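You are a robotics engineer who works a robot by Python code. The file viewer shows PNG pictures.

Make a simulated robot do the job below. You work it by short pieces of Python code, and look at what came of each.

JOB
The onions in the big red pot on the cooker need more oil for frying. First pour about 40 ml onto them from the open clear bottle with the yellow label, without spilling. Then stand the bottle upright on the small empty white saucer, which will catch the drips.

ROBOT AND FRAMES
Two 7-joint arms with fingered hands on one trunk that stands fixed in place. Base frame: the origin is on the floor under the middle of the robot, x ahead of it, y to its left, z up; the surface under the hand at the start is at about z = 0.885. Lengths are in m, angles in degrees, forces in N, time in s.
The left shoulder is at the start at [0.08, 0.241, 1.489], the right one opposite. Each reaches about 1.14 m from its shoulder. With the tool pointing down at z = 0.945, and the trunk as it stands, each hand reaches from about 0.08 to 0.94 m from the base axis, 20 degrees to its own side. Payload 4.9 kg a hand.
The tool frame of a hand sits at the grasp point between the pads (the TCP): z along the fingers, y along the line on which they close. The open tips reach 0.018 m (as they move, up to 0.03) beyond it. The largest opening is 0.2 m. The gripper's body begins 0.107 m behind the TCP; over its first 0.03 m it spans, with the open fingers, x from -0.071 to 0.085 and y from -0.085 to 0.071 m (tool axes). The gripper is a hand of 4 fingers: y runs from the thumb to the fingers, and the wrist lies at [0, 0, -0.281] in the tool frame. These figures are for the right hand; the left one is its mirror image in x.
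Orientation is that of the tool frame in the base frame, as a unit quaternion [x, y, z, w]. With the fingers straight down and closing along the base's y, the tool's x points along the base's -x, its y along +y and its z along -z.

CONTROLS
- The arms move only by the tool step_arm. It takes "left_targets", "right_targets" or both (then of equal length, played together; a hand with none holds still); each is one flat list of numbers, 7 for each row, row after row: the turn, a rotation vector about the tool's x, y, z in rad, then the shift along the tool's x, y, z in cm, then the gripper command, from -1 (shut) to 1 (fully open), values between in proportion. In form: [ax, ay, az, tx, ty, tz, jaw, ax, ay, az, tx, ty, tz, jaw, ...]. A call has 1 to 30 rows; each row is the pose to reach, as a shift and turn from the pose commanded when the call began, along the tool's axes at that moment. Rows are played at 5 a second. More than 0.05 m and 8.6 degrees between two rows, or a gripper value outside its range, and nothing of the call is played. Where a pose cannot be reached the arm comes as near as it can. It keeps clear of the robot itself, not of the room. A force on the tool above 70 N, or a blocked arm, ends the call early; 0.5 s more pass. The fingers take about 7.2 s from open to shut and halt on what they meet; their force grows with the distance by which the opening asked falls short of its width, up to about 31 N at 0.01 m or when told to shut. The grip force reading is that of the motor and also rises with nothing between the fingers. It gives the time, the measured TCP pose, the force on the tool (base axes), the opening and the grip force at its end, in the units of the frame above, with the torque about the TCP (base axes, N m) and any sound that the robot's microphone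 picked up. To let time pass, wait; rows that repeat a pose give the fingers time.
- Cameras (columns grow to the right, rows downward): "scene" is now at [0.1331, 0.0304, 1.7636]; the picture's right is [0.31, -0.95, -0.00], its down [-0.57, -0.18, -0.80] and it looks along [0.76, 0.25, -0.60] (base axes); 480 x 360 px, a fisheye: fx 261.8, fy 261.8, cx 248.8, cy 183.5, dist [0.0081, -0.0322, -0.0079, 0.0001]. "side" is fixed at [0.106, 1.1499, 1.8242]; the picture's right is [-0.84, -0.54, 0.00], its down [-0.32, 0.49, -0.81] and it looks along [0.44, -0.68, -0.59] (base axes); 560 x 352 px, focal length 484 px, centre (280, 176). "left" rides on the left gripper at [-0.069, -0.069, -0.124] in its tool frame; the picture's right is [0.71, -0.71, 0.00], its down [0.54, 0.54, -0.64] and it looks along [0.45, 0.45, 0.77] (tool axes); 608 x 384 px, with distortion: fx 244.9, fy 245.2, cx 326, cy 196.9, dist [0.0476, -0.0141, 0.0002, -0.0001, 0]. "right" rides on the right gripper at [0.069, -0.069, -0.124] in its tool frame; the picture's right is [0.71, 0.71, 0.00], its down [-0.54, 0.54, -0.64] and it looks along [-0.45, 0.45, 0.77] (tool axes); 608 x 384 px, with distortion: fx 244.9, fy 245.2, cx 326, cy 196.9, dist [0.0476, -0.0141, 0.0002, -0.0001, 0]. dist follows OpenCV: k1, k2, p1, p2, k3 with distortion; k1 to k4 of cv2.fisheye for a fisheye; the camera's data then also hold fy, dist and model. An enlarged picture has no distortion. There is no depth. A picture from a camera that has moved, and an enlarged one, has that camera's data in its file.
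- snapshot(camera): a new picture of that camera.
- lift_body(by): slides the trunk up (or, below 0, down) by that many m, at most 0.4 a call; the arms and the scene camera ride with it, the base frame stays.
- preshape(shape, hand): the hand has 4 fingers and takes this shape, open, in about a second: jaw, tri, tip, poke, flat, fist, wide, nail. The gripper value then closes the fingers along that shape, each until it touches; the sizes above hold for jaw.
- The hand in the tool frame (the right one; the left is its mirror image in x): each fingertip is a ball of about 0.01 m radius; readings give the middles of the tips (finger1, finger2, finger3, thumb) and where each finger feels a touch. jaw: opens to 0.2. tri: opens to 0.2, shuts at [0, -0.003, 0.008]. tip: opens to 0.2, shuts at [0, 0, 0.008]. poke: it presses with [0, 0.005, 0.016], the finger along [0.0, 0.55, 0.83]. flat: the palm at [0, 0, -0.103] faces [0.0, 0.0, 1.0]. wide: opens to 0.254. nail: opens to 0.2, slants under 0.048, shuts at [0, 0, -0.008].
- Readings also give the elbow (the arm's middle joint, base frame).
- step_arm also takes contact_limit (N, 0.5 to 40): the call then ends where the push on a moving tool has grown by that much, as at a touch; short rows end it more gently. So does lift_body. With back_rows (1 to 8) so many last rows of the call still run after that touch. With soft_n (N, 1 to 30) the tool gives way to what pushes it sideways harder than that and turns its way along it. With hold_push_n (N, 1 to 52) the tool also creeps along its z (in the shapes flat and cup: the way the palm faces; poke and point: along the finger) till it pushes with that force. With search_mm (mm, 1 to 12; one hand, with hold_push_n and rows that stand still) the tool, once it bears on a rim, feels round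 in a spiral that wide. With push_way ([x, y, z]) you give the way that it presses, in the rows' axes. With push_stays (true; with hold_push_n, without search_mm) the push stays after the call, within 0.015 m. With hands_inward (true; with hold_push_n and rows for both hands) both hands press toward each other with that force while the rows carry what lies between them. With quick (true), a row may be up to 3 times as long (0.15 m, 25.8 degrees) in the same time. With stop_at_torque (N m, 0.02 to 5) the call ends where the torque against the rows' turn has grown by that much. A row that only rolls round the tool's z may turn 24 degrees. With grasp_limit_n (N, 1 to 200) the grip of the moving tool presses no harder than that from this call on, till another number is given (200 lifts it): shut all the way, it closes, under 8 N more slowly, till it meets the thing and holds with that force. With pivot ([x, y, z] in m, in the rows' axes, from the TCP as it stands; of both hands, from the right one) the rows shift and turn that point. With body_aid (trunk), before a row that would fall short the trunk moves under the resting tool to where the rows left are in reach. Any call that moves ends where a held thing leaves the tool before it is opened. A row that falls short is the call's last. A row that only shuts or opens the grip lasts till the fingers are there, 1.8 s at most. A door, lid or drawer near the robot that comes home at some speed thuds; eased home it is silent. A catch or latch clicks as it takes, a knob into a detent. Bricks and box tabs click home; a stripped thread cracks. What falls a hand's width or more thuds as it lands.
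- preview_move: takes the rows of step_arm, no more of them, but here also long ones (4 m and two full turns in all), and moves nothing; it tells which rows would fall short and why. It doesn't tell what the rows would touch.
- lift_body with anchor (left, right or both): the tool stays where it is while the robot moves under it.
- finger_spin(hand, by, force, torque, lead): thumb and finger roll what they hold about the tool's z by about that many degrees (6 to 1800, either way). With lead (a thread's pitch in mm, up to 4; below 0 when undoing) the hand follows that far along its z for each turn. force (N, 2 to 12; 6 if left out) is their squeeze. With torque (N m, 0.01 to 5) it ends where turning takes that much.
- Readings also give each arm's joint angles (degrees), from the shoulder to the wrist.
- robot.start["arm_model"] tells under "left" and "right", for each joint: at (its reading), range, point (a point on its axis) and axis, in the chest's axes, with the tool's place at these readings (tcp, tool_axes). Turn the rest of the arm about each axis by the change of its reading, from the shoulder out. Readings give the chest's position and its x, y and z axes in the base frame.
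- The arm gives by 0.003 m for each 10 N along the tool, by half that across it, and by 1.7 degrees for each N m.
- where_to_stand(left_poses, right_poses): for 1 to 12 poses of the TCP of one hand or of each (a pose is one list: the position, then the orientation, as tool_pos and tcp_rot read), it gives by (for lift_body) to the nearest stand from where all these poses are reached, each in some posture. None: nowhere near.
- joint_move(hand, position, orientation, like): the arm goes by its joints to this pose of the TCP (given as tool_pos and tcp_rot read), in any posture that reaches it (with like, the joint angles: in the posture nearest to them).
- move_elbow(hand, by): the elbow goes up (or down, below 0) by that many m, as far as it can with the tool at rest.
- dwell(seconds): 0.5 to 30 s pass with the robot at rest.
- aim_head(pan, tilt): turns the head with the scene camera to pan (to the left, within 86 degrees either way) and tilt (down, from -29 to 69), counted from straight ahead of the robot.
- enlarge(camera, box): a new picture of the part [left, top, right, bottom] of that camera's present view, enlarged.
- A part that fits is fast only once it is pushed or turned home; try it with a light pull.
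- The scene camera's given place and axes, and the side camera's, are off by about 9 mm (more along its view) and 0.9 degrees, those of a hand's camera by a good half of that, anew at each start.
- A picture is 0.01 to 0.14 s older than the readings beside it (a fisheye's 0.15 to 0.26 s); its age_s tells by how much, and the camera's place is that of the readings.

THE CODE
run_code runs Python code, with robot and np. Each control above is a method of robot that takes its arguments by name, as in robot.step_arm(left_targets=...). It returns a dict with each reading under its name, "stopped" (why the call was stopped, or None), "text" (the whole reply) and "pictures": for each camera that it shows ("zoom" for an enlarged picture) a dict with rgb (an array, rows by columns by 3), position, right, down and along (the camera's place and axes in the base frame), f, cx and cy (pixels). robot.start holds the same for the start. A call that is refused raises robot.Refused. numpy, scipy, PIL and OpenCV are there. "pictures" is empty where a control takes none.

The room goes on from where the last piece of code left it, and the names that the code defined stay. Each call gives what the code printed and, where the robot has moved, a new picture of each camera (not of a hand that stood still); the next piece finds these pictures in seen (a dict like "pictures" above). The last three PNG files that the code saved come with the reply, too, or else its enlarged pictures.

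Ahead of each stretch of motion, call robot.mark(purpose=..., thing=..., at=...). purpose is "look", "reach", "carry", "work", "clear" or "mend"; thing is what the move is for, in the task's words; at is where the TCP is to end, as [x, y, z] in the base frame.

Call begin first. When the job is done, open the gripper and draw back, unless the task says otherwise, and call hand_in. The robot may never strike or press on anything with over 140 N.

Request:
begin()

```text
The code runs in /workdir/runs/start0.
time_s: 0.0
left_tool_pos: [0.6843, 0.4927, 1.365]
left_tcp_rot: [0.0, 1.0, 0.0, -0.001]
left_wrist_force: [-0.1, 0.5, -0.7]
left_torque: [-0.03, -0.01, -0.04]
left_gripper_width: 0.2001
left_grasp_force: 0.1
left_shape: jaw
left_fingertips: [[-0.1102, 0.0011, 0.0075], [0.0003, 0.1108, 0.0075], [0.1095, 0.0003, 0.0079], [0.0001, -0.1103, 0.0083]]
left_joint angles: [-16.5, 85.9, 64.4, 90.2, -85.3, -115.5, 18.2]
left_elbow: [0.5189, 0.1507, 1.4751]
right_tool_pos: [0.7295, -0.0707, 1.2633]
right_tcp_rot: [0.0, 1.0, 0.0, 0.0]
right_wrist_force: [0.2, 1.2, 0.1]
right_torque: [0.01, 0.01, 0.01]
right_gripper_width: 0.2
right_grasp_force: 0.0
right_shape: jaw
right_fingertips: [[0.11, -0.0002, 0.0081], [0.0006, 0.1086, 0.0078], [-0.1083, 0.0002, 0.008], [-0.0001, -0.1096, 0.0076]]
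right_joint angles: [22.9, 73.7, -63.2, 90.3, 71.8, -115.6, -30.8]
right_elbow: [0.4951, -0.3753, 1.3816]
trunk travel left (down, up): [-0.507, 0.333]
chest position: [0.008, 0.0005, 1.4884]
chest axes: [[1.0, 0.0, -0.0058], [0.0, 1.0, -0.0002], [0.0058, 0.0002, 1.0]]
head pan, tilt: [17.9, 36.3]
at 0 s; pictures: scene, right, left, side
```

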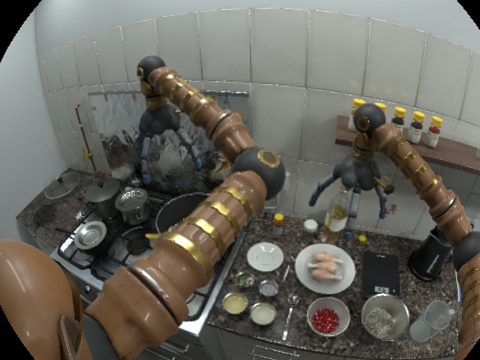

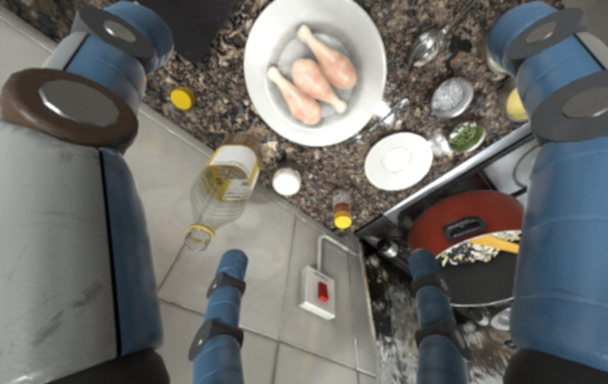

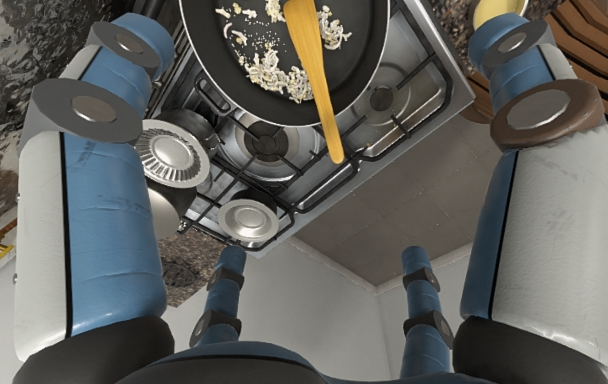

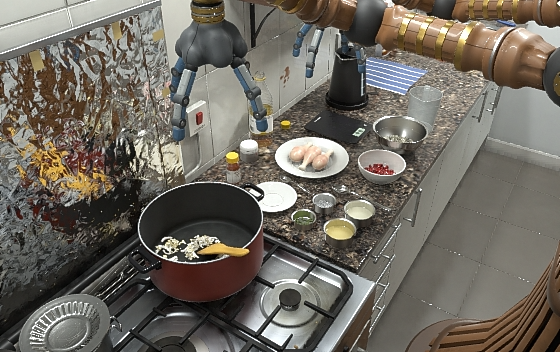

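```python
import json
from PIL import Image
S=robot.start
print(S.keys())
for k,v in S['pictures'].items():
    print(k,{a:(b if a!='rgb' else b.shape) for a,b in v.items()})
print(S['arm_model'])
P0=S['pictures']
Z={}
Z['sc_b']=robot.enlarge(camera='scene',box=[290,160,400,270])['pictures']['zoom']
Z['r_b']=robot.enlarge(camera='right',box=[150,110,320,270])['pictures']['zoom']
Z['si_b']=robot.enlarge(camera='side',box=[210,55,320,165])['pictures']['zoom']
for k,v in Z.items():
    print(k,{a:(b if a!='rgb' else b.shape) for a,b in v.items()})
```

```text
dict_keys(['stopped', 'text', 'time_s', 'left_tool_pos', 'left_tcp_rot', 'left_wrist_force', 'left_torque', 'left_gripper_width', 'left_grasp_force', 'left_shape', 'left_fingertips', 'left_joint angles', 'left_elbow', 'right_tool_pos', 'right_tcp_rot', 'right_wrist_force', 'right_torque', 'right_gripper_width', 'right_grasp_force', 'right_shape', 'right_fingertips', 'right_joint angles', 'right_elbow', 'trunk travel left (down, up)', 'chest position', 'chest axes', 'head pan, tilt', 'pictures', 'arm_model'])
scene {'position': array([0.1331, 0.0304, 1.7636]), 'right': array([ 0.3078, -0.9514, -0.0016]), 'down': array([-0.5683, -0.1825, -0.8023]), 'along': array([ 0.7631,  0.2479, -0.5969]), 'f': 261.8, 'cx': 248.8, 'cy': 183.5, 'fy': 261.8, 'dist': array([ 0.0081, -0.0322, -0.0079,  0.0001]), 'model': 'fisheye', 'age_s': 0.183, 'rgb': (360, 480, 3)}
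right {'position': array([ 0.6602, -0.1408,  1.3879]), 'right': array([-0.7075,  0.7067, -0.0009]), 'down': array([0.5415, 0.543 , 0.6418]), 'along': array([ 0.4541,  0.4537, -0.7668]), 'f': 244.9, 'cx': 326.0, 'cy': 196.9, 'fy': 245.2, 'dist': array([ 0.0476, -0.0141,  0.0002, -0.0001,  0.    ]), 'model': 'radial', 'age_s': 0.025, 'rgb': (384, 608, 3)}
left {'position': array([0.7538, 0.4237, 1.4878]), 'right': array([-0.7081, -0.7062,  0.0018]), 'down': array([-0.5399,  0.5431,  0.6431]), 'along': array([-0.4551,  0.4544, -0.7658]), 'f': 244.9, 'cx': 326.0, 'cy': 196.9, 'fy': 245.2, 'dist': array([ 0.0476, -0.0141,  0.0002, -0.0001,  0.    ]), 'model': 'radial', 'age_s': 0.025, 'rgb': (384, 608, 3)}
side {'position': array([0.106 , 1.1499, 1.8242]), 'right': array([-0.8397, -0.5431,  0.    ]), 'down': array([-0.3184,  0.4922, -0.8101]), 'along': array([ 0.44  , -0.6802, -0.5862]), 'f': 483.6, 'cx': 280.0, 'cy': 176.0, 'age_s': 0.016, 'rgb': (352, 560, 3)}
{'left': {'at': [-16.46, 85.94, 64.45, 90.21, -85.33, -115.45, 18.25], 'range': [[-107.0, 107.0], [-66.0, 124.0], [-147.0, 147.0], [2.0, 147.0], [-164.0, 164.0], [-115.0, 115.0], [-172.0, 172.0]], 'point': [[0.0707, 0.2406, 0.1109], [0.0714, 0.2406, 0.0006], [0.1998, 0.2027, -0.0081], [0.511, 0.1497, -0.0107], [0.5875, 0.2514, 0.0438], [0.6658, 0.4921, 0.1651], [0.6665, 0.4921, 0.0951]], 'axis': [[-0.0058, -0.0002, 1.0], [-0.2833, -0.959, -0.0018], [-0.957, 0.2826, 0.0653], [-0.0662, -0.4319, 0.8995], [-0.2789, -0.8575, -0.4323], [0.9495, -0.3137, 0.0097], [-0.0101, 0.0004, 0.9999]], 'slides': [False, False, False, False, False, False, False], 'tcp': [0.6687, 0.492, -0.1156], 'tool_axes': [[-0.9999, 0.0006, -0.0101], [0.0006, 1.0, -0.0004], [0.0101, -0.0004, -0.9999]]}, 'right': {'at': [22.95, 73.74, -63.21, 90.33, 71.76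, -115.61, -30.78], 'range': [[-107.0, 107.0], [-66.0, 124.0], [-147.0, 147.0], [2.0, 147.0], [-164.0, 164.0], [-115.0, 115.0], [-172.0, 172.0]], 'point': [[0.0707, -0.2413, 0.1108], [0.0714, -0.2412, 0.0005], [0.1902, -0.2915, -0.0364], [0.4865, -0.3766, -0.1044], [0.5836, -0.2896, -0.058], [0.7118, -0.0721, 0.0647], [0.7126, -0.0721, -0.0053]], 'axis': [[0.0058, 0.0002, -1.0], [-0.3899, -0.9208, -0.0024], [0.8856, -0.3743, -0.275], [0.0495, -0.5127, 0.8571], [0.4567, 0.7748, 0.4371], [0.8591, -0.5117, 0.0095], [0.0109, -0.0002, -0.9999]], 'slides': [False, False, False, False, False, False, False], 'tcp': [0.7149, -0.0721, -0.216], 'tool_axes': [[-0.9999, 0.0, -0.0109], [0.0, 1.0, -0.0002], [0.0109, -0.0002, -0.9999]]}}
sc_b {'position': array([0.1331, 0.0304, 1.7636]), 'right': array([ 0.3078, -0.9514, -0.0016]), 'down': array([-0.5683, -0.1825, -0.8023]), 'along': array([ 0.7631,  0.2479, -0.5969]), 'f': 913.4, 'cx': -145.3, 'cy': 107.4, 'age_s': 0.183, 'rgb': (480, 480, 3)}
r_b {'position': array([ 0.6602, -0.1408,  1.3879]), 'right': array([-0.7075,  0.7067, -0.0009]), 'down': array([0.5415, 0.543 , 0.6418]), 'along': array([ 0.4541,  0.4537, -0.7668]), 'f': 591.5, 'cx': 519.4, 'cy': 208.3, 'age_s': 0.025, 'rgb': (384, 608, 3)}
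si_b {'position': array([0.106 , 1.1499, 1.8242]), 'right': array([-0.8397, -0.5431,  0.    ]), 'down': array([-0.3184,  0.4922, -0.8101]), 'along': array([ 0.44  , -0.6802, -0.5862]), 'f': 1547.4, 'cx': 328.0, 'cy': 387.2, 'age_s': 0.016, 'rgb': (352, 560, 3)}
at 0 s; pictures: 002_zoom.png, 003_zoom.png, 004_zoom.png
```

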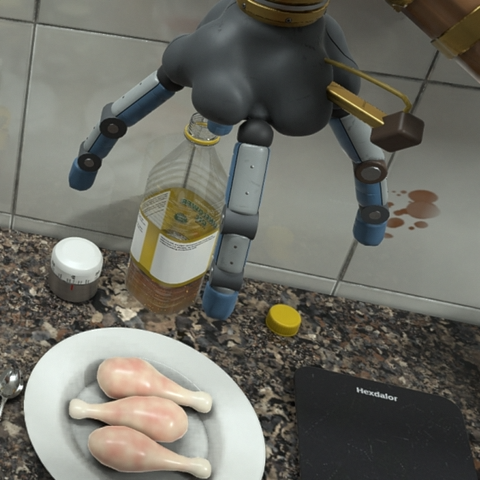

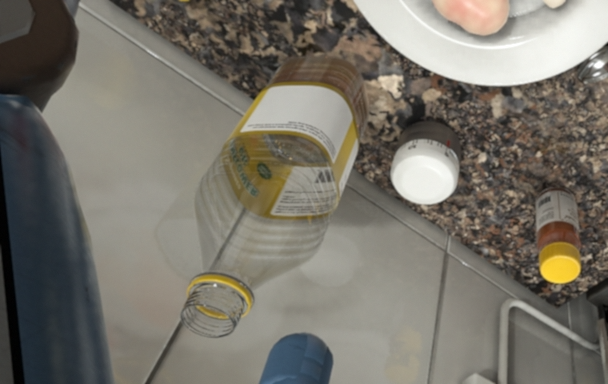

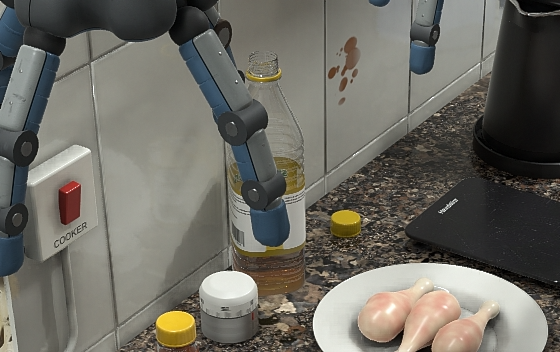

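```python
Z['si_p']=robot.enlarge(camera='side',box=[110,160,330,310])['pictures']['zoom']
Z['sc_r']=robot.enlarge(camera='scene',box=[230,80,480,330])['pictures']['zoom']
Z['r_p']=robot.enlarge(camera='right',box=[340,110,560,320])['pictures']['zoom']
for k,v in Z.items():
    print(k,v['f'],v['cx'],v['cy'])
```

```text
sc_b 913.4 -145.3 107.4
r_b 591.5 519.4 208.3
si_b 1547.4 328.0 387.2
si_p 1134.7 420.8 37.5
sc_r 274.3 21.9 181.8
r_p 452.5 81.3 159.3
at 0 s; pictures: 005_zoom.png, 006_zoom.png, 007_zoom.png
```

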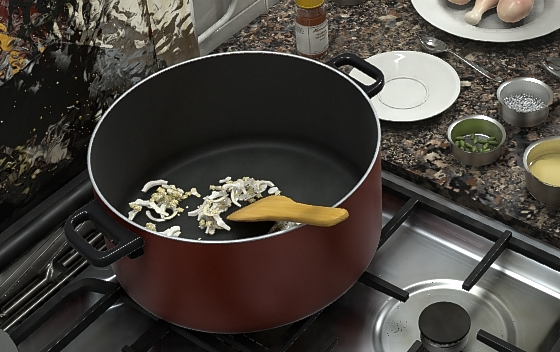

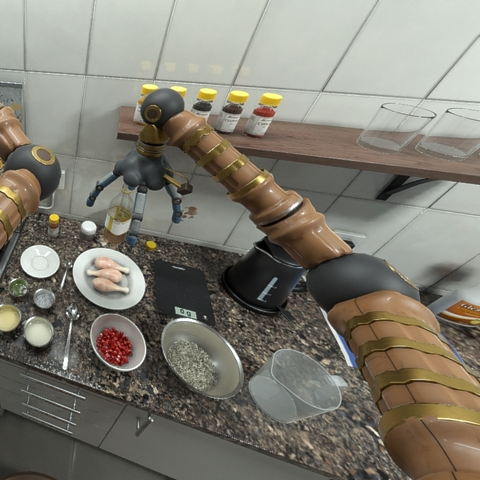

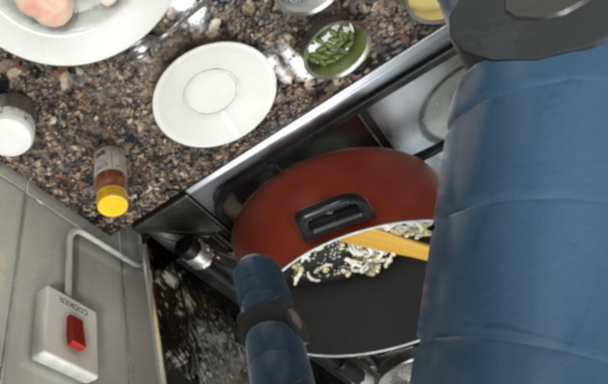

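```python
import cv2
from scipy.spatial.transform import Rotation as R, Slerp
from scipy.optimize import least_squares
np.set_printoptions(precision=4,suppress=True,linewidth=160)
def ray(c,u,v):
    K=np.array([[c['f'],0,c['cx']],[0,c.get('fy',c['f']),c['cy']],[0,0,1.]])
    pt=np.array([[[u,v]]],float)
    if c.get('model')=='fisheye':
        x,y=cv2.fisheye.undistortPoints(pt,K,np.array(c['dist'],float))[0,0]
    elif c.get('model')=='radial':
        x,y=cv2.undistortPoints(pt,K,np.array(c['dist'],float))[0,0]
    else:
        x,y=(u-c['cx'])/c['f'],(v-c['cy'])/c['f']
    d=x*c['right']+y*c['down']+c['along']
    return np.array(c['position']),d/np.linalg.norm(d)
def proj(c,P):
    P=np.atleast_2d(np.array(P,float))-c['position']
    Q=np.stack([P@c['right'],P@c['down'],P@c['along']],1)
    K=np.array([[c['f'],0,c['cx']],[0,c.get('fy',c['f']),c['cy']],[0,0,1.]])
    if c.get('model')=='fisheye':
        return cv2.fisheye.projectPoints(Q[None],np.zeros(3),np.zeros(3),K,np.array(c['dist'],float))[0][0]
    d=np.array(c['dist'],float) if c.get('model')=='radial' else np.zeros(5)
    return cv2.projectPoints(Q,np.zeros(3),np.zeros(3),K,d)[0][:,0]
def onz(c,u,v,z):
    o,d=ray(c,u,v); return o+d*(z-o[2])/d[2]
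def onx(c,u,v,x):
    o,d=ray(c,u,v); return o+d*(x-o[0])/d[0]
def tri(obs):
    A=np.zeros((3,3));b=np.zeros(3);rs=[ray(*o) for o in obs]
    for o,d in rs:
        M=np.eye(3)-np.outer(d,d);A+=M;b+=M@o
    p=np.linalg.solve(A,b)
    return p,np.array([np.linalg.norm(np.cross(p-o,d)) for o,d in rs])
print('cap',tri([(Z['sc_b'],284,316),(Z['si_b'],345.5,217),(P0['right'],181,99)]))
print('timer',tri([(Z['sc_b'],77,253),(Z['si_b'],228,285),(Z['r_b'],423,178)]))
print('mouth',tri([(Z['sc_b'],205,119),(Z['si_b'],263,57),(Z['r_b'],209,319)]))
print('ring',tri([(Z['sc_b'],202,135),(Z['si_b'],264,75),(Z['r_b'],220,296)]))
print('saucer',tri([(P0['scene'],265,257),(Z['si_p'],403,93),(Z['r_p'],210,91)]))
print('spice',tri([(P0['scene'],279,216),(Z['si_b'],176,321),(Z['r_b'],561,269)]))
Z['sc_s']=robot.enlarge(camera='scene',box=[225,200,325,300])['pictures']['zoom']
Z['l_p']=robot.enlarge(camera='left',box=[160,0,430,180])['pictures']['zoom']
Z['si_s']=robot.enlarge(camera='side',box=[190,0,400,130])['pictures']['zoom']
```

```text
cap (array([ 0.9729, -0.2256,  0.907 ]), array([0.0114, 0.0063, 0.0058]))
timer (array([0.9618, 0.0247, 0.9478]), array([0.0119, 0.007 , 0.0066]))
mouth (array([ 0.9841, -0.0807,  1.1634]), array([0.0089, 0.0062, 0.0043]))
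ring (array([ 0.9841, -0.0815,  1.1434]), array([0.0085, 0.0067, 0.0048]))
saucer (array([0.7633, 0.1788, 0.8984]), array([0.0155, 0.0103, 0.0077]))
spice (array([0.9205, 0.1647, 0.9963]), array([0.0132, 0.0088, 0.0073]))
at 0 s; pictures: 008_zoom.png, 009_zoom.png, 010_zoom.png
```

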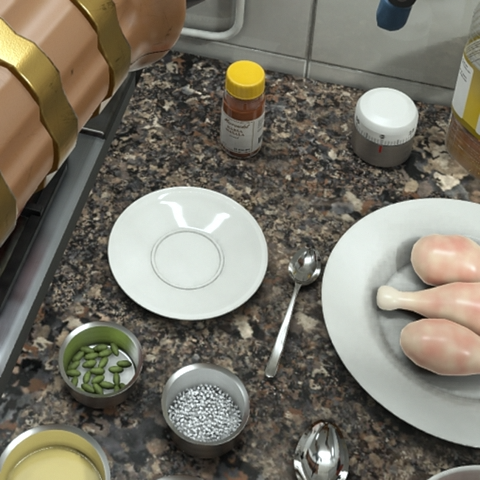

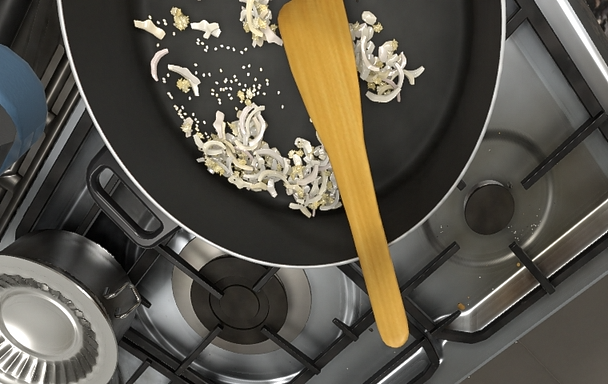

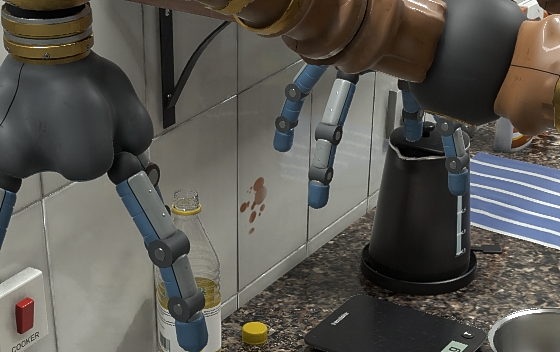

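```python
def tips(r,h):
    return np.array(r[h+'_tool_pos'])+R.from_quat(r[h+'_tcp_rot']).apply(np.array(r[h+'_fingertips']))
TL,TR=tips(S,'left'),tips(S,'right')
print(TL,TR)
def overlay(c,Ps,name,scale=2,col=(255,0,0),rad=2):
    im=cv2.resize(np.ascontiguousarray(c['rgb']),None,fx=scale,fy=scale,interpolation=cv2.INTER_CUBIC)
    if Ps is not None and len(Ps):
        for u,v in proj(c,Ps):
            if abs(u)<5000 and abs(v)<5000:
                cv2.circle(im,(int(round((u+.5)*scale-.5)),int(round((v+.5)*scale-.5))),rad,col,-1)
    Image.fromarray(im).save(name)
Z['si_f']=robot.enlarge(camera='side',box=[160,20,380,158])['pictures']['zoom']
Z['sc_fr']=robot.enlarge(camera='scene',box=[300,170,400,270])['pictures']['zoom']
Z['sc_fl']=robot.enlarge(camera='scene',box=[110,130,240,260])['pictures']['zoom']
for k in ['si_f','sc_fr','sc_fl']:
    overlay(Z[k],np.vstack([TL,TR]),k+'.png')
    print(k,proj(Z[k],np.vstack([TL,TR]))*2)
```

```text
[[0.7945 0.4938 1.3573]
 [0.684  0.6035 1.3575]
 [0.5748 0.493  1.3573]
 [0.6842 0.3824 1.3567]] [[ 0.6195 -0.0709  1.2552]
 [ 0.7289  0.0379  1.2555]
 [ 0.8378 -0.0705  1.2553]
 [ 0.7296 -0.1803  1.2557]]
si_f [[  77.2254  400.5672]
 [  94.9036  590.0347]
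 [ 513.0462  544.3323]
 [ 450.0721  365.8311]
 [1021.6269  257.5548]
 [ 756.99    280.6402]
 [ 691.0497  177.1956]
 [ 934.5782  155.7422]]
sc_fr [[ -934.203   -157.6284]
 [-1312.3791   -74.9985]
 [-1255.548    123.4437]
 [ -825.1512    16.2986]
 [  358.8352   606.4143]
 [   68.3035   326.3608]
 [  367.2403   212.7003]
 [  684.5924   449.5658]]
sc_fl [[ 556.733   130.9743]
 [ 236.2635  200.9955]
 [ 284.4226  369.157 ]
 [ 649.1443  278.3614]
 [1652.4637  778.4301]
 [1406.2648  541.1106]
 [1659.5862  444.7938]
 [1928.5129  645.5154]]
at 0 s; pictures: si_f.png, sc_fr.png, sc_fl.png
```

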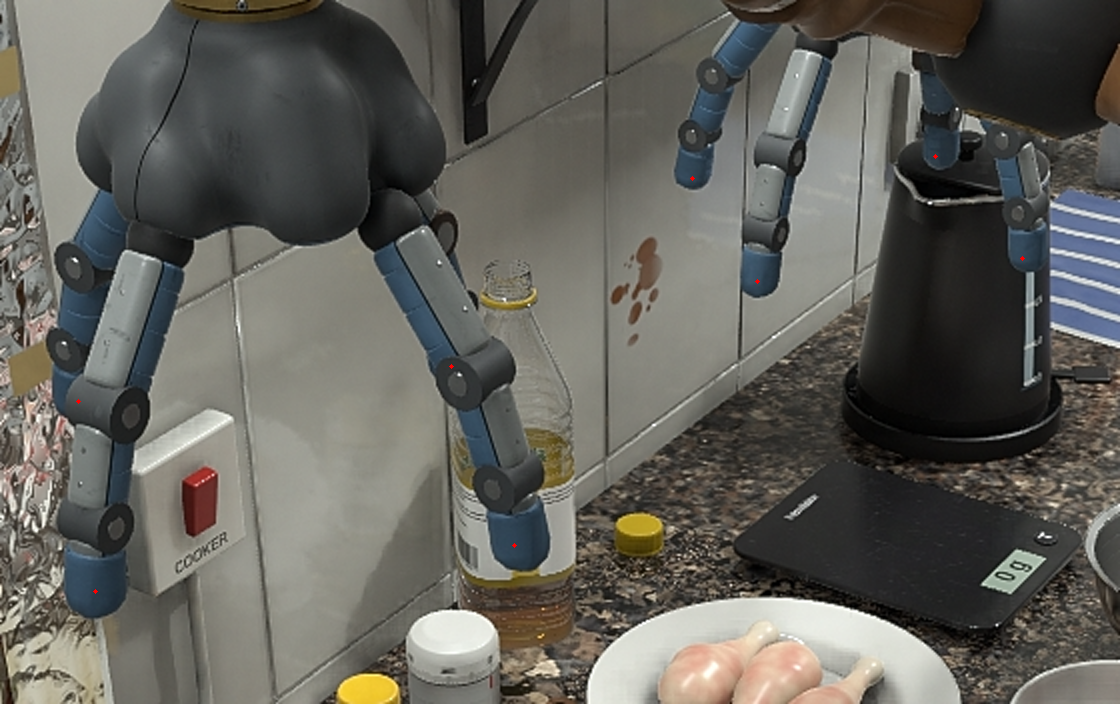

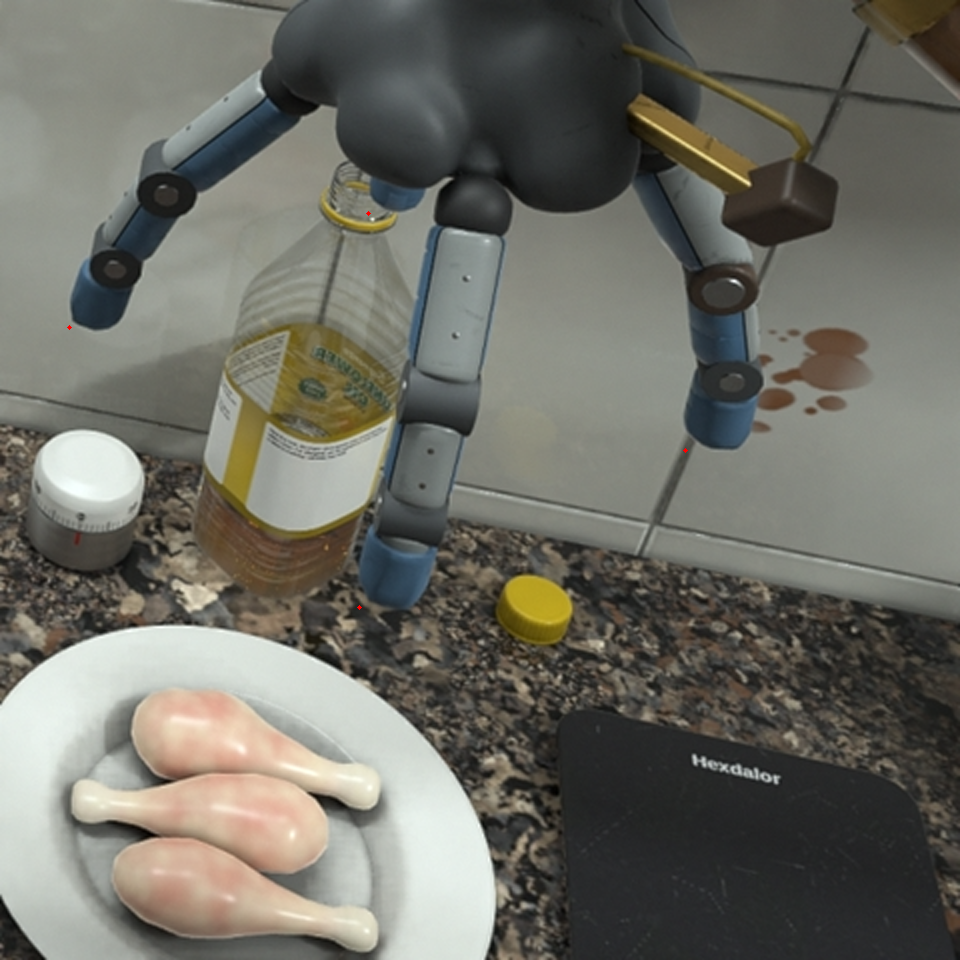

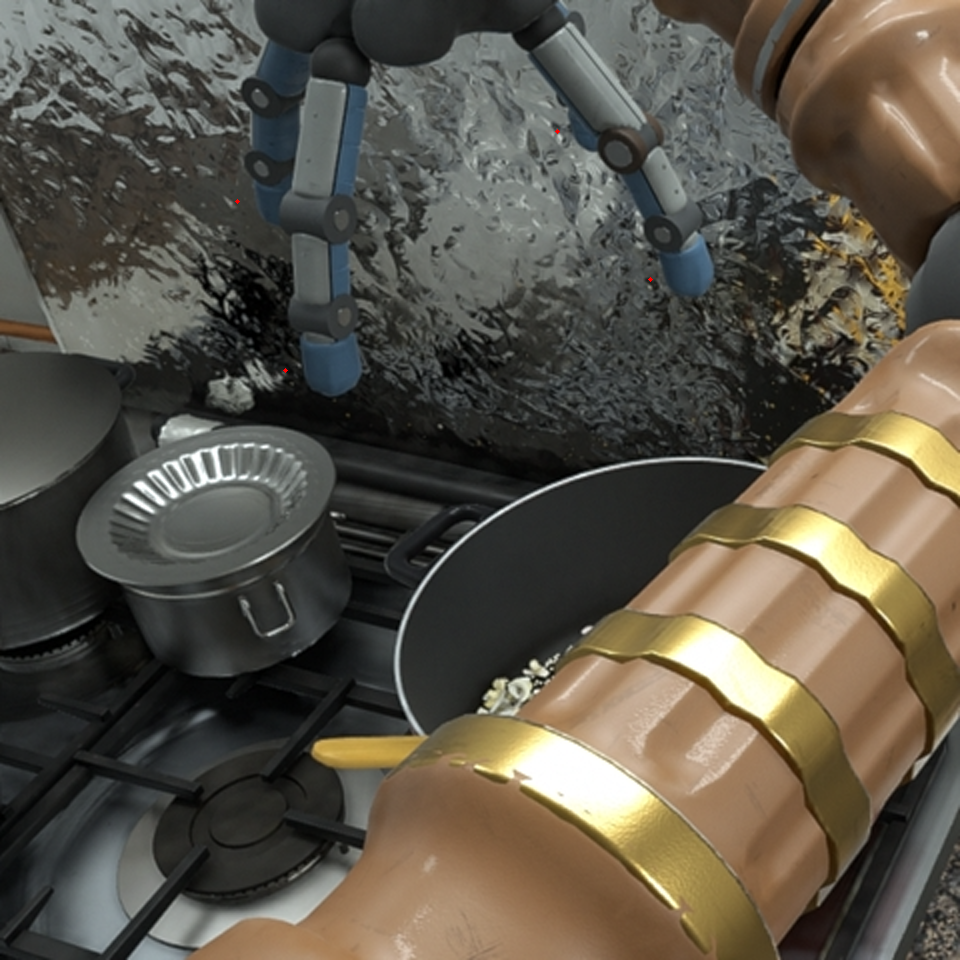

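```python
cam_of={'sc':'scene','si':'side','r':'right','l':'left'}
def corr(c,p):
    # p: small turn and shift in the camera's own axes
    M=np.stack([c['right'],c['down'],c['along']],1)
    M2=M@R.from_rotvec(p[:3]).as_matrix()
    d=dict(c);d['right'],d['down'],d['along']=M2.T;d['position']=c['position']+M@p[3:6]
    return d
Z['sc_0']=P0['scene'];Z['si_0']=P0['side'];Z['r_0']=P0['right'];Z['l_0']=P0['left']
h=lambda u,v:((u+.5)/2-.5,(v+.5)/2-.5)
known=[('si_f',*h(96,590),TL[1]),('si_f',*h(520,545),TL[2]),('si_f',*h(1028,256),TR[0]),('si_f',*h(760,280),TR[1]),('si_f',*h(693,175),TR[2]),('si_f',*h(940,153),TR[3]),
('sc_fr',*h(392,580),TR[0]),('sc_fr',*h(97,305),TR[1]),('sc_fr',*h(397,188),TR[2]),('sc_fr',*h(719,423),TR[3]),
('sc_fl',*h(331,373),TL[2]),('sc_fl',*h(689,276),TL[3])]
pts={'cap':[('sc_b',284,316),('si_b',345.5,217),('r_0',181,99.5)],
'timer':[('sc_b',77,253),('si_b',228,285),('r_b',423,178)],
'mouth':[('sc_b',205,119),('si_b',263,57),('r_b',209,319)],
'ring':[('sc_b',202,135),('si_b',264,75),('r_b',220,296)],
'saucer':[('sc_s',187,258),('si_p',403,93),('r_p',210,91)],
'spice':[('sc_s',245,73),('si_b',176,321),('r_b',561,269)],
'spat':[('sc_fl',*h(314,751)),('si_p',348,214),('l_p',397,347)],
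'burner':[('si_p',444,323),('l_p',489,208)],
'switch':[('si_f',*h(202,502)),('r_p',76,333)],
'card':[('sc_s',101,359),('si_p',476,134),('r_p',337,50)],
}
names=['sc','si','r','l']
def res(x,verbose=False):
    cp={n:x[6*i:6*i+6] for i,n in enumerate(names)}
    r=[]
    for n in names:
        s=1 if n in('sc','si') else .55
        r+=list(cp[n][:3]/np.radians(.7*s))+list(cp[n][3:]/(np.array([.006,.006,.01])*s))
    for k,u,v,P in known:
        c=corr(Z[k],cp[k.split('_')[0]]); r+=list((proj(c,P)[0]-[u,v])/c['f']/.002)
    for j,(nm,obs) in enumerate(pts.items()):
        P=x[24+3*j:27+3*j]
        for k,u,v in obs:
            c=corr(Z[k],cp[k.split('_')[0]]); e=(proj(c,P)[0]-[u,v])/c['f']/.002; r+=list(e)
            if verbose: print(nm,k,P,e)
    return np.array(r)
x0=np.r_[np.zeros(24),np.concatenate([tri([(Z[k],u,v) for k,u,v in o])[0] for o in pts.values()])]
sol=least_squares(res,x0,x_scale=.01)
res(sol.x,True)
CP={n:sol.x[6*i:6*i+6] for i,n in enumerate(names)}
for n in names: print(n,np.degrees(CP[n][:3]),CP[n][3:])
C=lambda k:corr(Z[k],CP[k.split('_')[0]])
rim=[('si_p',88,160),('si_p',250,52),('si_p',380,135),('si_p',215,241),('si_p',120,97),('si_p',340,73),('si_p',345,201),('si_p',120,217),
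('l_p',300,266),('l_p',58,10),('l_p',504,10),('l_p',130,175),('l_p',450,190),('r_p',400,222),('r_p',350,356),('r_p',300,258),('sc_fl',*h(397,665)),('sc_fl',*h(690,460))]
def rr(x): return [np.linalg.norm(onz(C(k),u,v,x[2])[:2]-x[:2])-x[3] for k,u,v in rim]
s=least_squares(rr,[.75,.45,1.08,.15]);print('pot',s.x,s.fun);POT=s.x
```

```text
cap sc_b [ 0.9668 -0.2168  0.9034] [ 0.3894 -0.5585]
cap si_b [ 0.9668 -0.2168  0.9034] [-0.1408  0.3472]
cap r_0 [ 0.9668 -0.2168  0.9034] [ 0.168  -0.1377]
timer sc_b [0.9572 0.0316 0.9428] [0.3784 0.251 ]
timer si_b [0.9572 0.0316 0.9428] [0.0529 0.2708]
timer r_b [0.9572 0.0316 0.9428] [0.0564 0.2429]
mouth sc_b [ 0.9798 -0.0747  1.1575] [-0.0135  0.7044]
mouth si_b [ 0.9798 -0.0747  1.1575] [0.0571 0.2469]
mouth r_b [ 0.9798 -0.0747  1.1575] [-0.0982  0.2604]
ring sc_b [ 0.98   -0.0752  1.1393] [-0.0506 -0.9084]
ring si_b [ 0.98   -0.0752  1.1393] [-0.1269 -0.3768]
ring r_b [ 0.98   -0.0752  1.1393] [ 0.1216 -0.3723]
saucer sc_s [0.7583 0.1855 0.8919] [0.1308 0.4169]
saucer si_p [0.7583 0.1855 0.8919] [0.1659 0.0205]
saucer r_p [0.7583 0.1855 0.8919] [-0.0435  0.2942]
spice sc_s [0.9164 0.1715 0.9906] [-0.1655 -0.2272]
spice si_b [0.9164 0.1715 0.9906] [ 0.0327 -0.0853]
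spice r_b [0.9164 0.1715 0.9906] [-0.0176 -0.1429]
spat sc_fl [0.5616 0.5753 1.1024] [-0.1189  0.2653]
spat si_p [0.5616 0.5753 1.1024] [-1.9662  0.0492]
spat l_p [0.5616 0.5753 1.1024] [0.7859 0.0447]
burner si_p [0.5148 0.4699 0.8822] [ 1.2813 -0.3987]
burner l_p [0.5148 0.4699 0.8822] [-0.6537 -0.0859]
switch si_f [1.0105 0.2018 1.108 ] [-0.2318 -0.3763]
switch r_p [1.0105 0.2018 1.108 ] [ 0.0708 -0.1342]
card sc_s [0.6231 0.2258 0.9148] [-0.565  -0.2904]
card si_p [0.6231 0.2258 0.9148] [ 0.5682 -0.1864]
card r_p [0.6231 0.2258 0.9148] [-0.2135 -0.1365]
sc [-0.2977 -0.7901  0.7686] [-0.0035  0.0002 -0.0117]
si [-0.075   0.0862 -0.0685] [-0.0035 -0.0018  0.0047]
r [0.1284 0.0255 0.1014] [ 0.0007 -0.0022  0.0087]
l [ 0.0028  0.1416 -0.2177] [ 0.0035 -0.0003  0.0016]
pot [0.7579 0.4977 1.0438 0.1495] [ 0.0017 -0.0014 -0.0005 -0.0012  0.0017 -0.0009  0.0016  0.0025 -0.0011 -0.002   0.0011 -0.0027  0.0004  0.0013  0.0047 -0.     -0.0023 -0.0028]
at 0 s; pictures: none, as the robot has not moved
```

```python
Z['sc_b2']=robot.enlarge(camera='scene',box=[310,182,366,238])['pictures']['zoom']
Z['r_b2']=robot.enlarge(camera='right',box=[170,125,290,210])['pictures']['zoom']
Z['si_b2']=robot.enlarge(camera='side',box=[225,66,300,150])['pictures']['zoom']
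B=np.array([.980,-.075])
def circ(c,r,z,n=36): 
    a=np.linspace(0,2*np.pi,n,endpoint=False);return np.stack([c[0]+r*np.cos(a),c[1]+r*np.sin(a),np.full(n,z)],1)
Ps=np.vstack([circ(B,.04,z) for z in (.885,.95,1.03)]+[circ(B,.014,1.158,16)])
for k in ['sc_b2','r_b2','si_b2']: overlay(C(k),Ps,k+'.png',scale=2.4,rad=1)
```

```text
at 0 s; pictures: sc_b2.png, r_b2.png, si_b2.png
```

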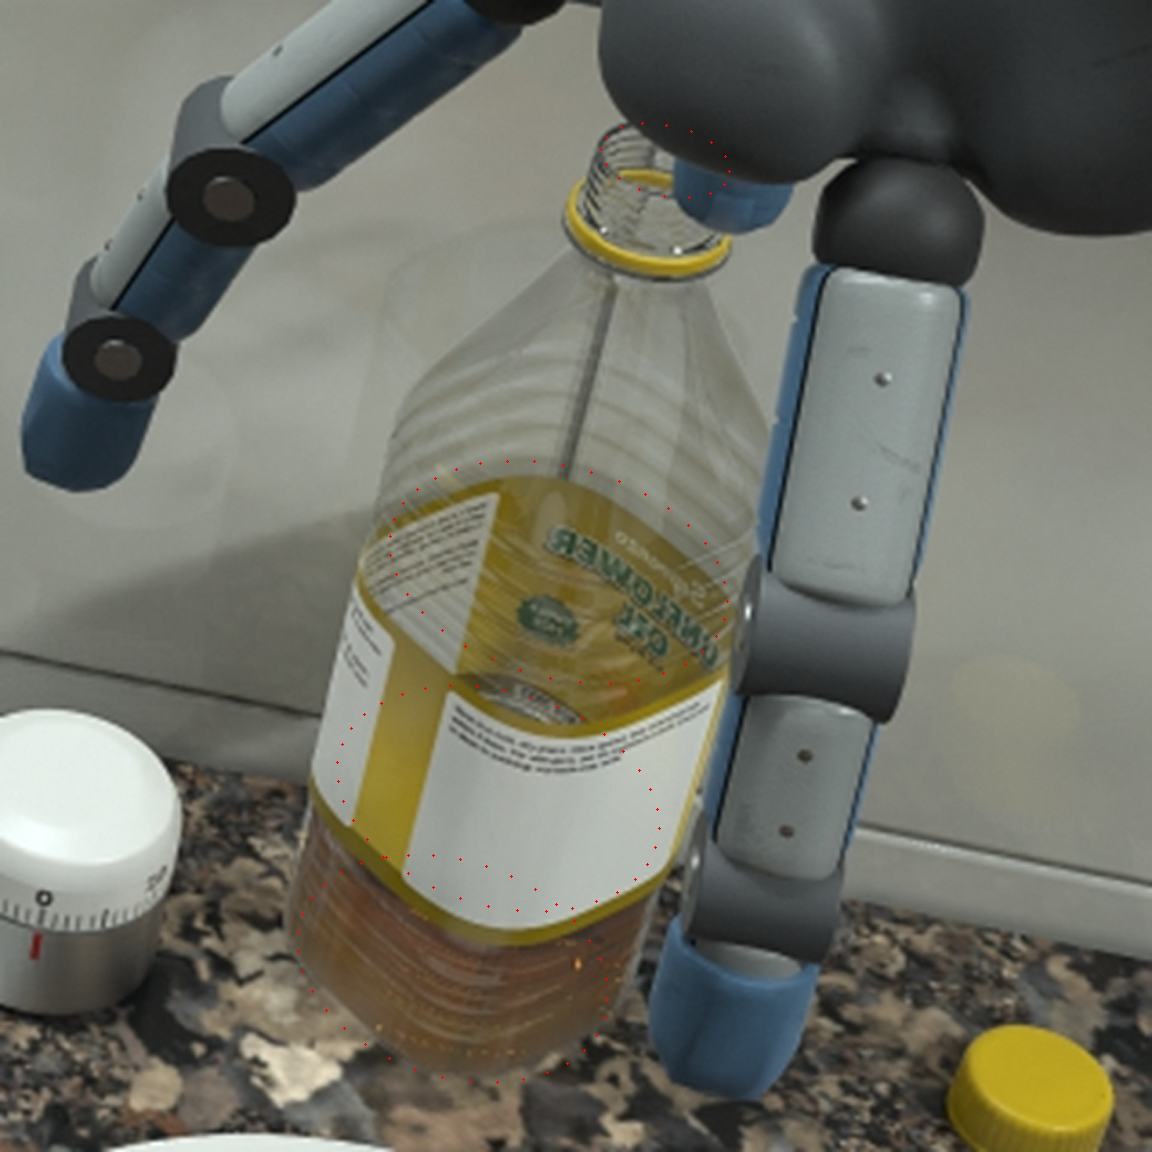

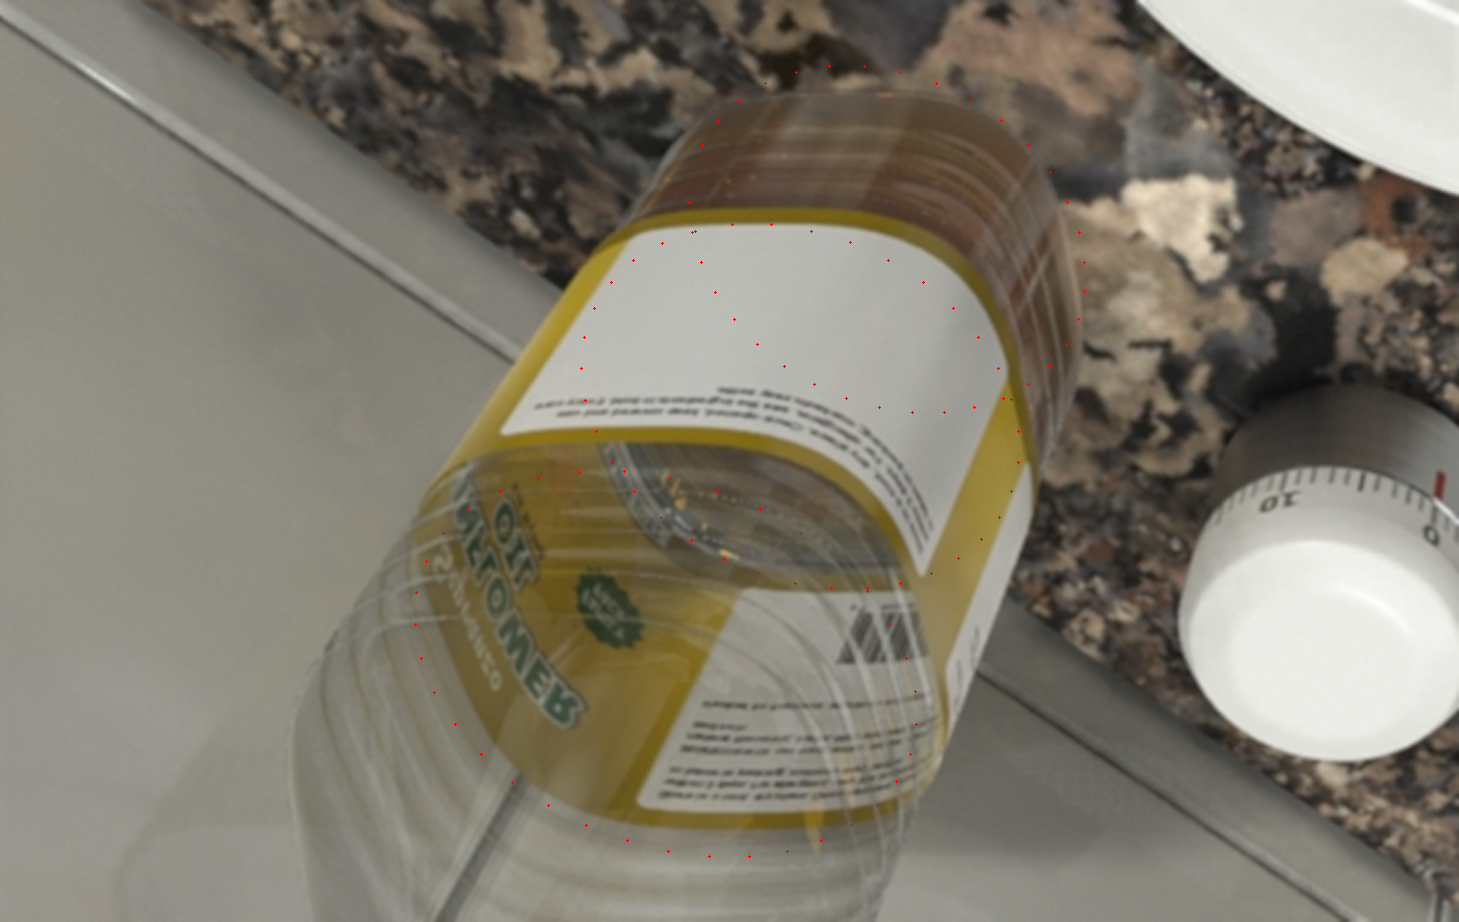

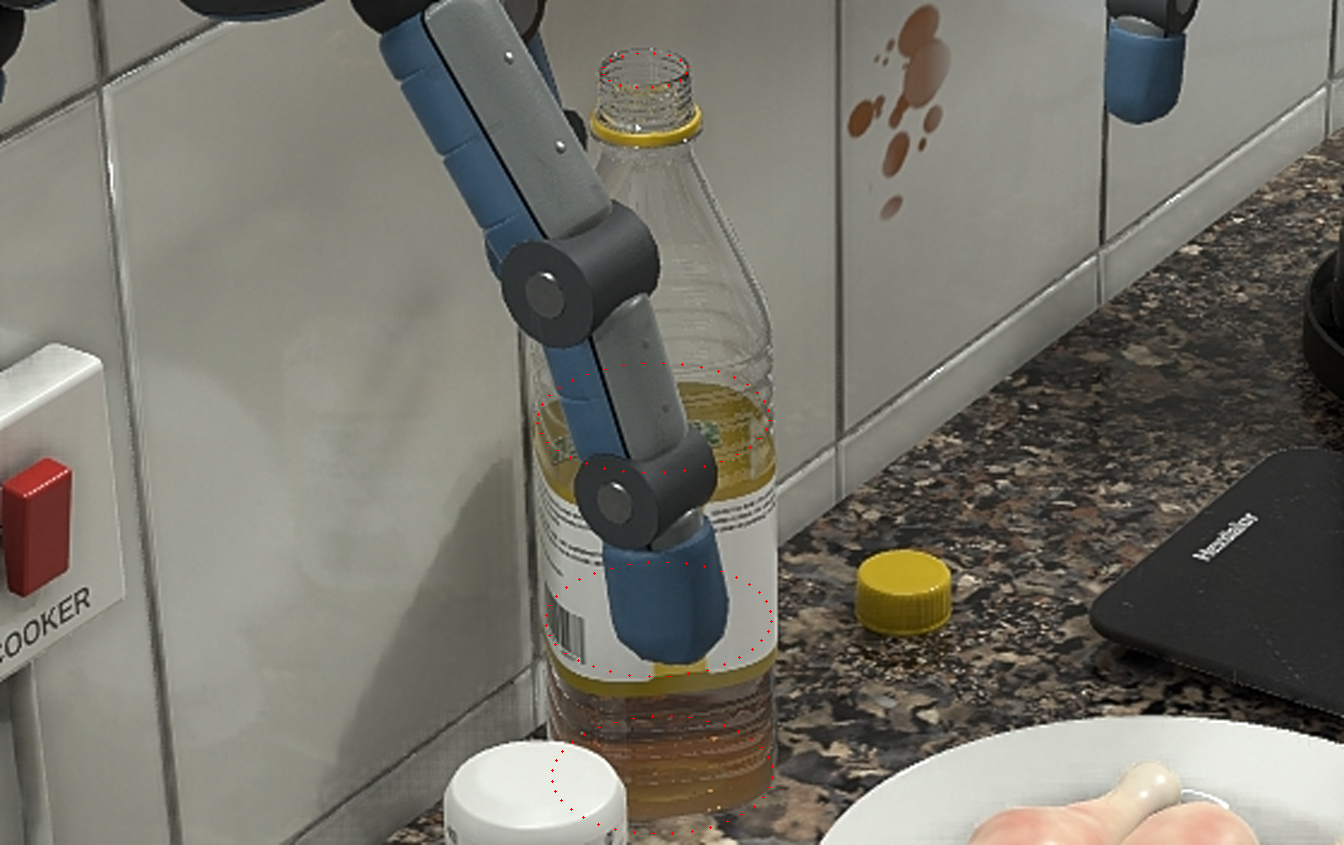

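```python
g=lambda u,v,s=2.4:((u+.5)/s-.5,(v+.5)/s-.5)
top=[('sc_b2',*g(*p)) for p in [(360,565),(400,520),(450,493),(520,475),(590,490),(650,525),(700,570),(395,625),(450,678),(500,708),(570,725),(640,706),(700,679)]]+\
[('r_b2',*g(*p)) for p in [(500,449),(600,442),(700,442),(780,455),(850,497),(900,560),(930,640),(945,740),(900,803),(800,826),(700,826),(600,820),(520,775),(470,700),(435,600)]]+\
[('si_b2',*g(*p)) for p in [(700,382),(750,398),(775,450),(750,490),(720,500),(550,478),(535,430)]]
bot=[('sc_b2',*g(*p)) for p in [(312,800),(350,848),(400,893),(450,928),(510,947),(570,935),(630,905)]]+\
[('r_b2',*g(*p)) for p in [(650,215),(750,208),(850,208),(920,225),(980,275),(1012,350),(1032,440)]]+[('si_b2',*g(*p)) for p in [(560,680),(620,696),(700,690),(760,674)]]
def sq(x,P):
    d=P[:2]-x[:2];c,s=np.cos(x[2]),np.sin(x[2]);a,b=c*d[0]+s*d[1],-s*d[0]+c*d[1]
    return (abs(a)**x[4]+abs(b)**x[4])**(1/x[4])-x[3]
def rr(x): return [sq(x,onz(C(k),u,v,x[5])) for k,u,v in top]+[sq(x,onz(C(k),u,v,x[6])) for k,u,v in bot]
s=least_squares(rr,[.98,-.075,np.radians(40),.037,3,1.02,.945],x_scale=[.01,.01,.3,.01,1,.01,.01]);print(s.x,np.degrees(s.x[2]),np.std(s.fun));BF=s.x
# oil surface's far edge
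for p in [(610,450),(650,520),(720,560),(800,570),(880,568)]:
    zs=np.arange(.9,1.0,.0005);e=[abs(sq(BF,onz(C('r_b2'),*g(*p),z))+.001) for z in zs];print('oil',p,zs[np.argmin(e)])
# wall foot
for k,u,v in [('r_b2',*g(300,110)),('r_b2',*g(1300,830)),('sc_fr',*h(640,555)),('sc_s',305,82),('si_b2',*g(840,503))]: print('wall',onz(C(k),u,v,.885))
for k,u,v in [('sc_0',335,143),('sc_0',337,117),('sc_r',117,137),('sc_r',119,108),('sc_r',479,178),('sc_r',479,142)]: print('shelf',[onx(C(k),u,v,x) for x in (.85,.9,1.04)])
print('plate',onz(C('sc_0'),325,269,.9),'kettle',onz(C('si_0'),346,99,.89),tri([(C('si_s'),418,137),(C('sc_r'),285,248)]))
Z['sc_sh']=robot.enlarge(camera='scene',box=[320,80,480,240])['pictures']['zoom']
Z['si_all']=robot.enlarge(camera='side',box=[200,0,480,176])['pictures']['zoom']
```

```text
[ 0.9806 -0.0746  0.7804  0.0405  3.3189  1.02    0.9432] 44.71503439839486 0.001121608560362282
oil (610, 450) 0.9474999999999948
oil (650, 520) 0.9464999999999949
oil (720, 560) 0.9449999999999951
oil (800, 570) 0.9439999999999952
oil (880, 568) 0.9429999999999953
wall [ 1.0369 -0.1752  0.885 ]
wall [1.0453 0.0854 0.885 ]
wall [ 1.037  -0.2789  0.885 ]
wall [1.0286 0.1233 0.885 ]
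wall [ 1.0356 -0.2794  0.885 ]
shelf [array([0.85  , 0.0008, 1.4064]), array([ 0.9   , -0.0013,  1.3814]), array([ 1.04  , -0.0071,  1.3113])]
shelf [array([0.85  , 0.0065, 1.4915]), array([0.9   , 0.0049, 1.4723]), array([1.04  , 0.0002, 1.4186])]
shelf [array([ 0.85  , -0.0006,  1.4079]), array([ 0.9   , -0.0028,  1.383 ]), array([ 1.04  , -0.0088,  1.3132])]
shelf [array([0.85  , 0.0093, 1.4904]), array([0.9   , 0.0078, 1.4711]), array([1.04  , 0.0036, 1.4172])]
shelf [array([ 0.85  , -0.7187,  1.4163]), array([ 0.9   , -0.7702,  1.392 ]), array([ 1.04  , -0.9146,  1.3238])]
shelf [array([ 0.85  , -0.6649,  1.4922]), array([ 0.9   , -0.7127,  1.4731]), array([ 1.04  , -0.8467,  1.4195])]
plate [ 0.7627 -0.0627  0.9   ] kettle [ 0.8744 -0.5482  0.89  ] (array([ 0.8875, -0.5469,  1.0939]), array([0.0026, 0.0026]))
at 0 s; pictures: 017_zoom.png, 018_zoom.png
```

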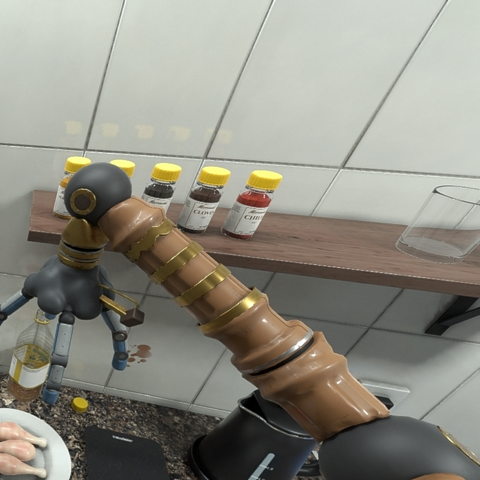

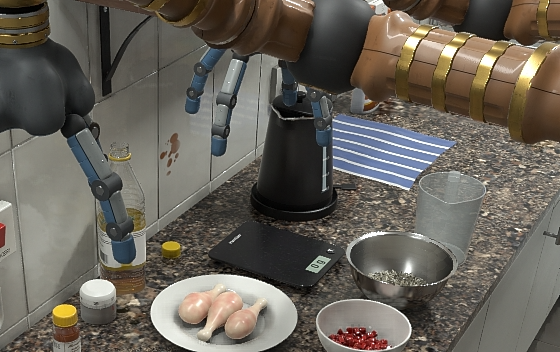

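```python
print('stain1',tri([(C('sc_fr'),*h(831,404)),(C('si_b2'),*g(932,119))]))
print('stain2',tri([(C('sc_fr'),*h(776,399)),(C('si_b2'),*g(895,154))]))
print('stain3',tri([(C('sc_fr'),*h(811,411)),(C('si_b2'),*g(922,145))]))
def fitcirc(obs,x0):
    s=least_squares(lambda x:[np.linalg.norm(onz(C(k),u,v,x[2])[:2]-x[:2])-x[3] for k,u,v in obs],x0);return s.x,np.std(s.fun)
print('saucer',fitcirc([('sc_s',108,248),('sc_s',188,187),('sc_s',268,255),('sc_s',190,319),('r_p',153,100),('r_p',225,42),('r_p',276,85),('r_p',203,147),('si_p',460,85),('si_p',405,51),('si_p',402,121)],[.76,.19,.9,.07]))
print('well',fitcirc([('sc_s',151,257),('sc_s',187,228),('sc_s',223,259),('sc_s',187,289),('r_p',184,93),('r_p',213,69),('r_p',236,88),('r_p',207,114),('si_p',428,93),('si_p',403,78),('si_p',402,108)],[.76,.19,.9,.03]))
print('pearl cup',fitcirc([('sc_s',162,398),('sc_s',205,364),('sc_s',250,404),('sc_s',206,442),('si_p',497,94),('si_p',525,77),('si_p',553,95),('si_p',525,112)],[.62,.12,.92,.035]))
print('card cup',fitcirc([('sc_s',58,358),('sc_s',101,322),('sc_s',144,360),('sc_s',101,398),('si_p',447,134),('si_p',476,115),('si_p',506,134),('si_p',477,153)],[.62,.22,.92,.035]))
print('plate',fitcirc([('sc_b',25,400),('sc_b',110,328),('sc_b',210,370),('sc_b',264,460),('r_0',245,60),('r_0',318,146),('r_0',386,70),('si_all',150,313),('si_all',224,275),('si_all',298,315),('sc_s',322,280),('sc_s',400,425)],[.76,-.06,.91,.12]))
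print('steel bowl',fitcirc([('si_all',346,258),('si_all',400,231),('si_all',459,262),('si_all',404,289),('sc_0',361,315),('sc_0',384,294),('sc_0',409,319),('sc_0',387,340)],[.6,-.3,.97,.09]))
print('onion bit',tri([(C('l_p'),183,85),(C('si_p'),151,227)]),tri([(C('l_p'),180,19),(C('si_p'),163,198)]))
# top view of the pot's floor
def topview(c,cx,cy,half,z,n=500):
    xs=np.linspace(cx+half,cx-half,n);ys=np.linspace(cy+half,cy-half,n)
    X,Y=np.meshgrid(xs,ys,indexing='ij');uv=proj(c,np.stack([X.ravel(),Y.ravel(),np.full(n*n,z)],1)).reshape(n,n,2).astype(np.float32)
    return cv2.remap(np.ascontiguousarray(c['rgb']),uv[...,0],uv[...,1],cv2.INTER_CUBIC)
Z['l_p2']=robot.enlarge(camera='left',box=[170,0,400,130])['pictures']['zoom']
Image.fromarray(np.hstack([topview(C(k),.758,.498,.15,.92) for k in ('l_0','si_p','r_p')])).save('top.png')
```

```text
stain1 (array([ 1.0266, -0.3308,  1.031 ]), array([0.0005, 0.0005]))
stain2 (array([ 1.0282, -0.3064,  1.0258]), array([0.0002, 0.0002]))
stain3 (array([ 1.0268, -0.3238,  1.0232]), array([0.0001, 0.0001]))
saucer (array([0.7582, 0.1866, 0.907 , 0.0739]), np.float64(0.0009228761996098253))
well (array([0.7591, 0.1861, 0.8926, 0.0328]), np.float64(0.0010341245409544403))
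pearl cup (array([0.6097, 0.1304, 0.9182, 0.0351]), np.float64(0.0008572747560784155))
card cup (array([0.6243, 0.225 , 0.9134, 0.0358]), np.float64(0.0005475822356595094))
plate (array([ 0.7611, -0.0616,  0.9104,  0.1237]), np.float64(0.0032776196524308206))
steel bowl (array([ 0.5485, -0.3014,  0.9696,  0.096 ]), np.float64(0.003281242888829306))
onion bit (array([0.8095, 0.586 , 0.9582]), array([0.0014, 0.0014])) (array([0.8333, 0.5474, 0.9571]), array([0.0018, 0.0018]))
at 0 s; pictures: top.png
```

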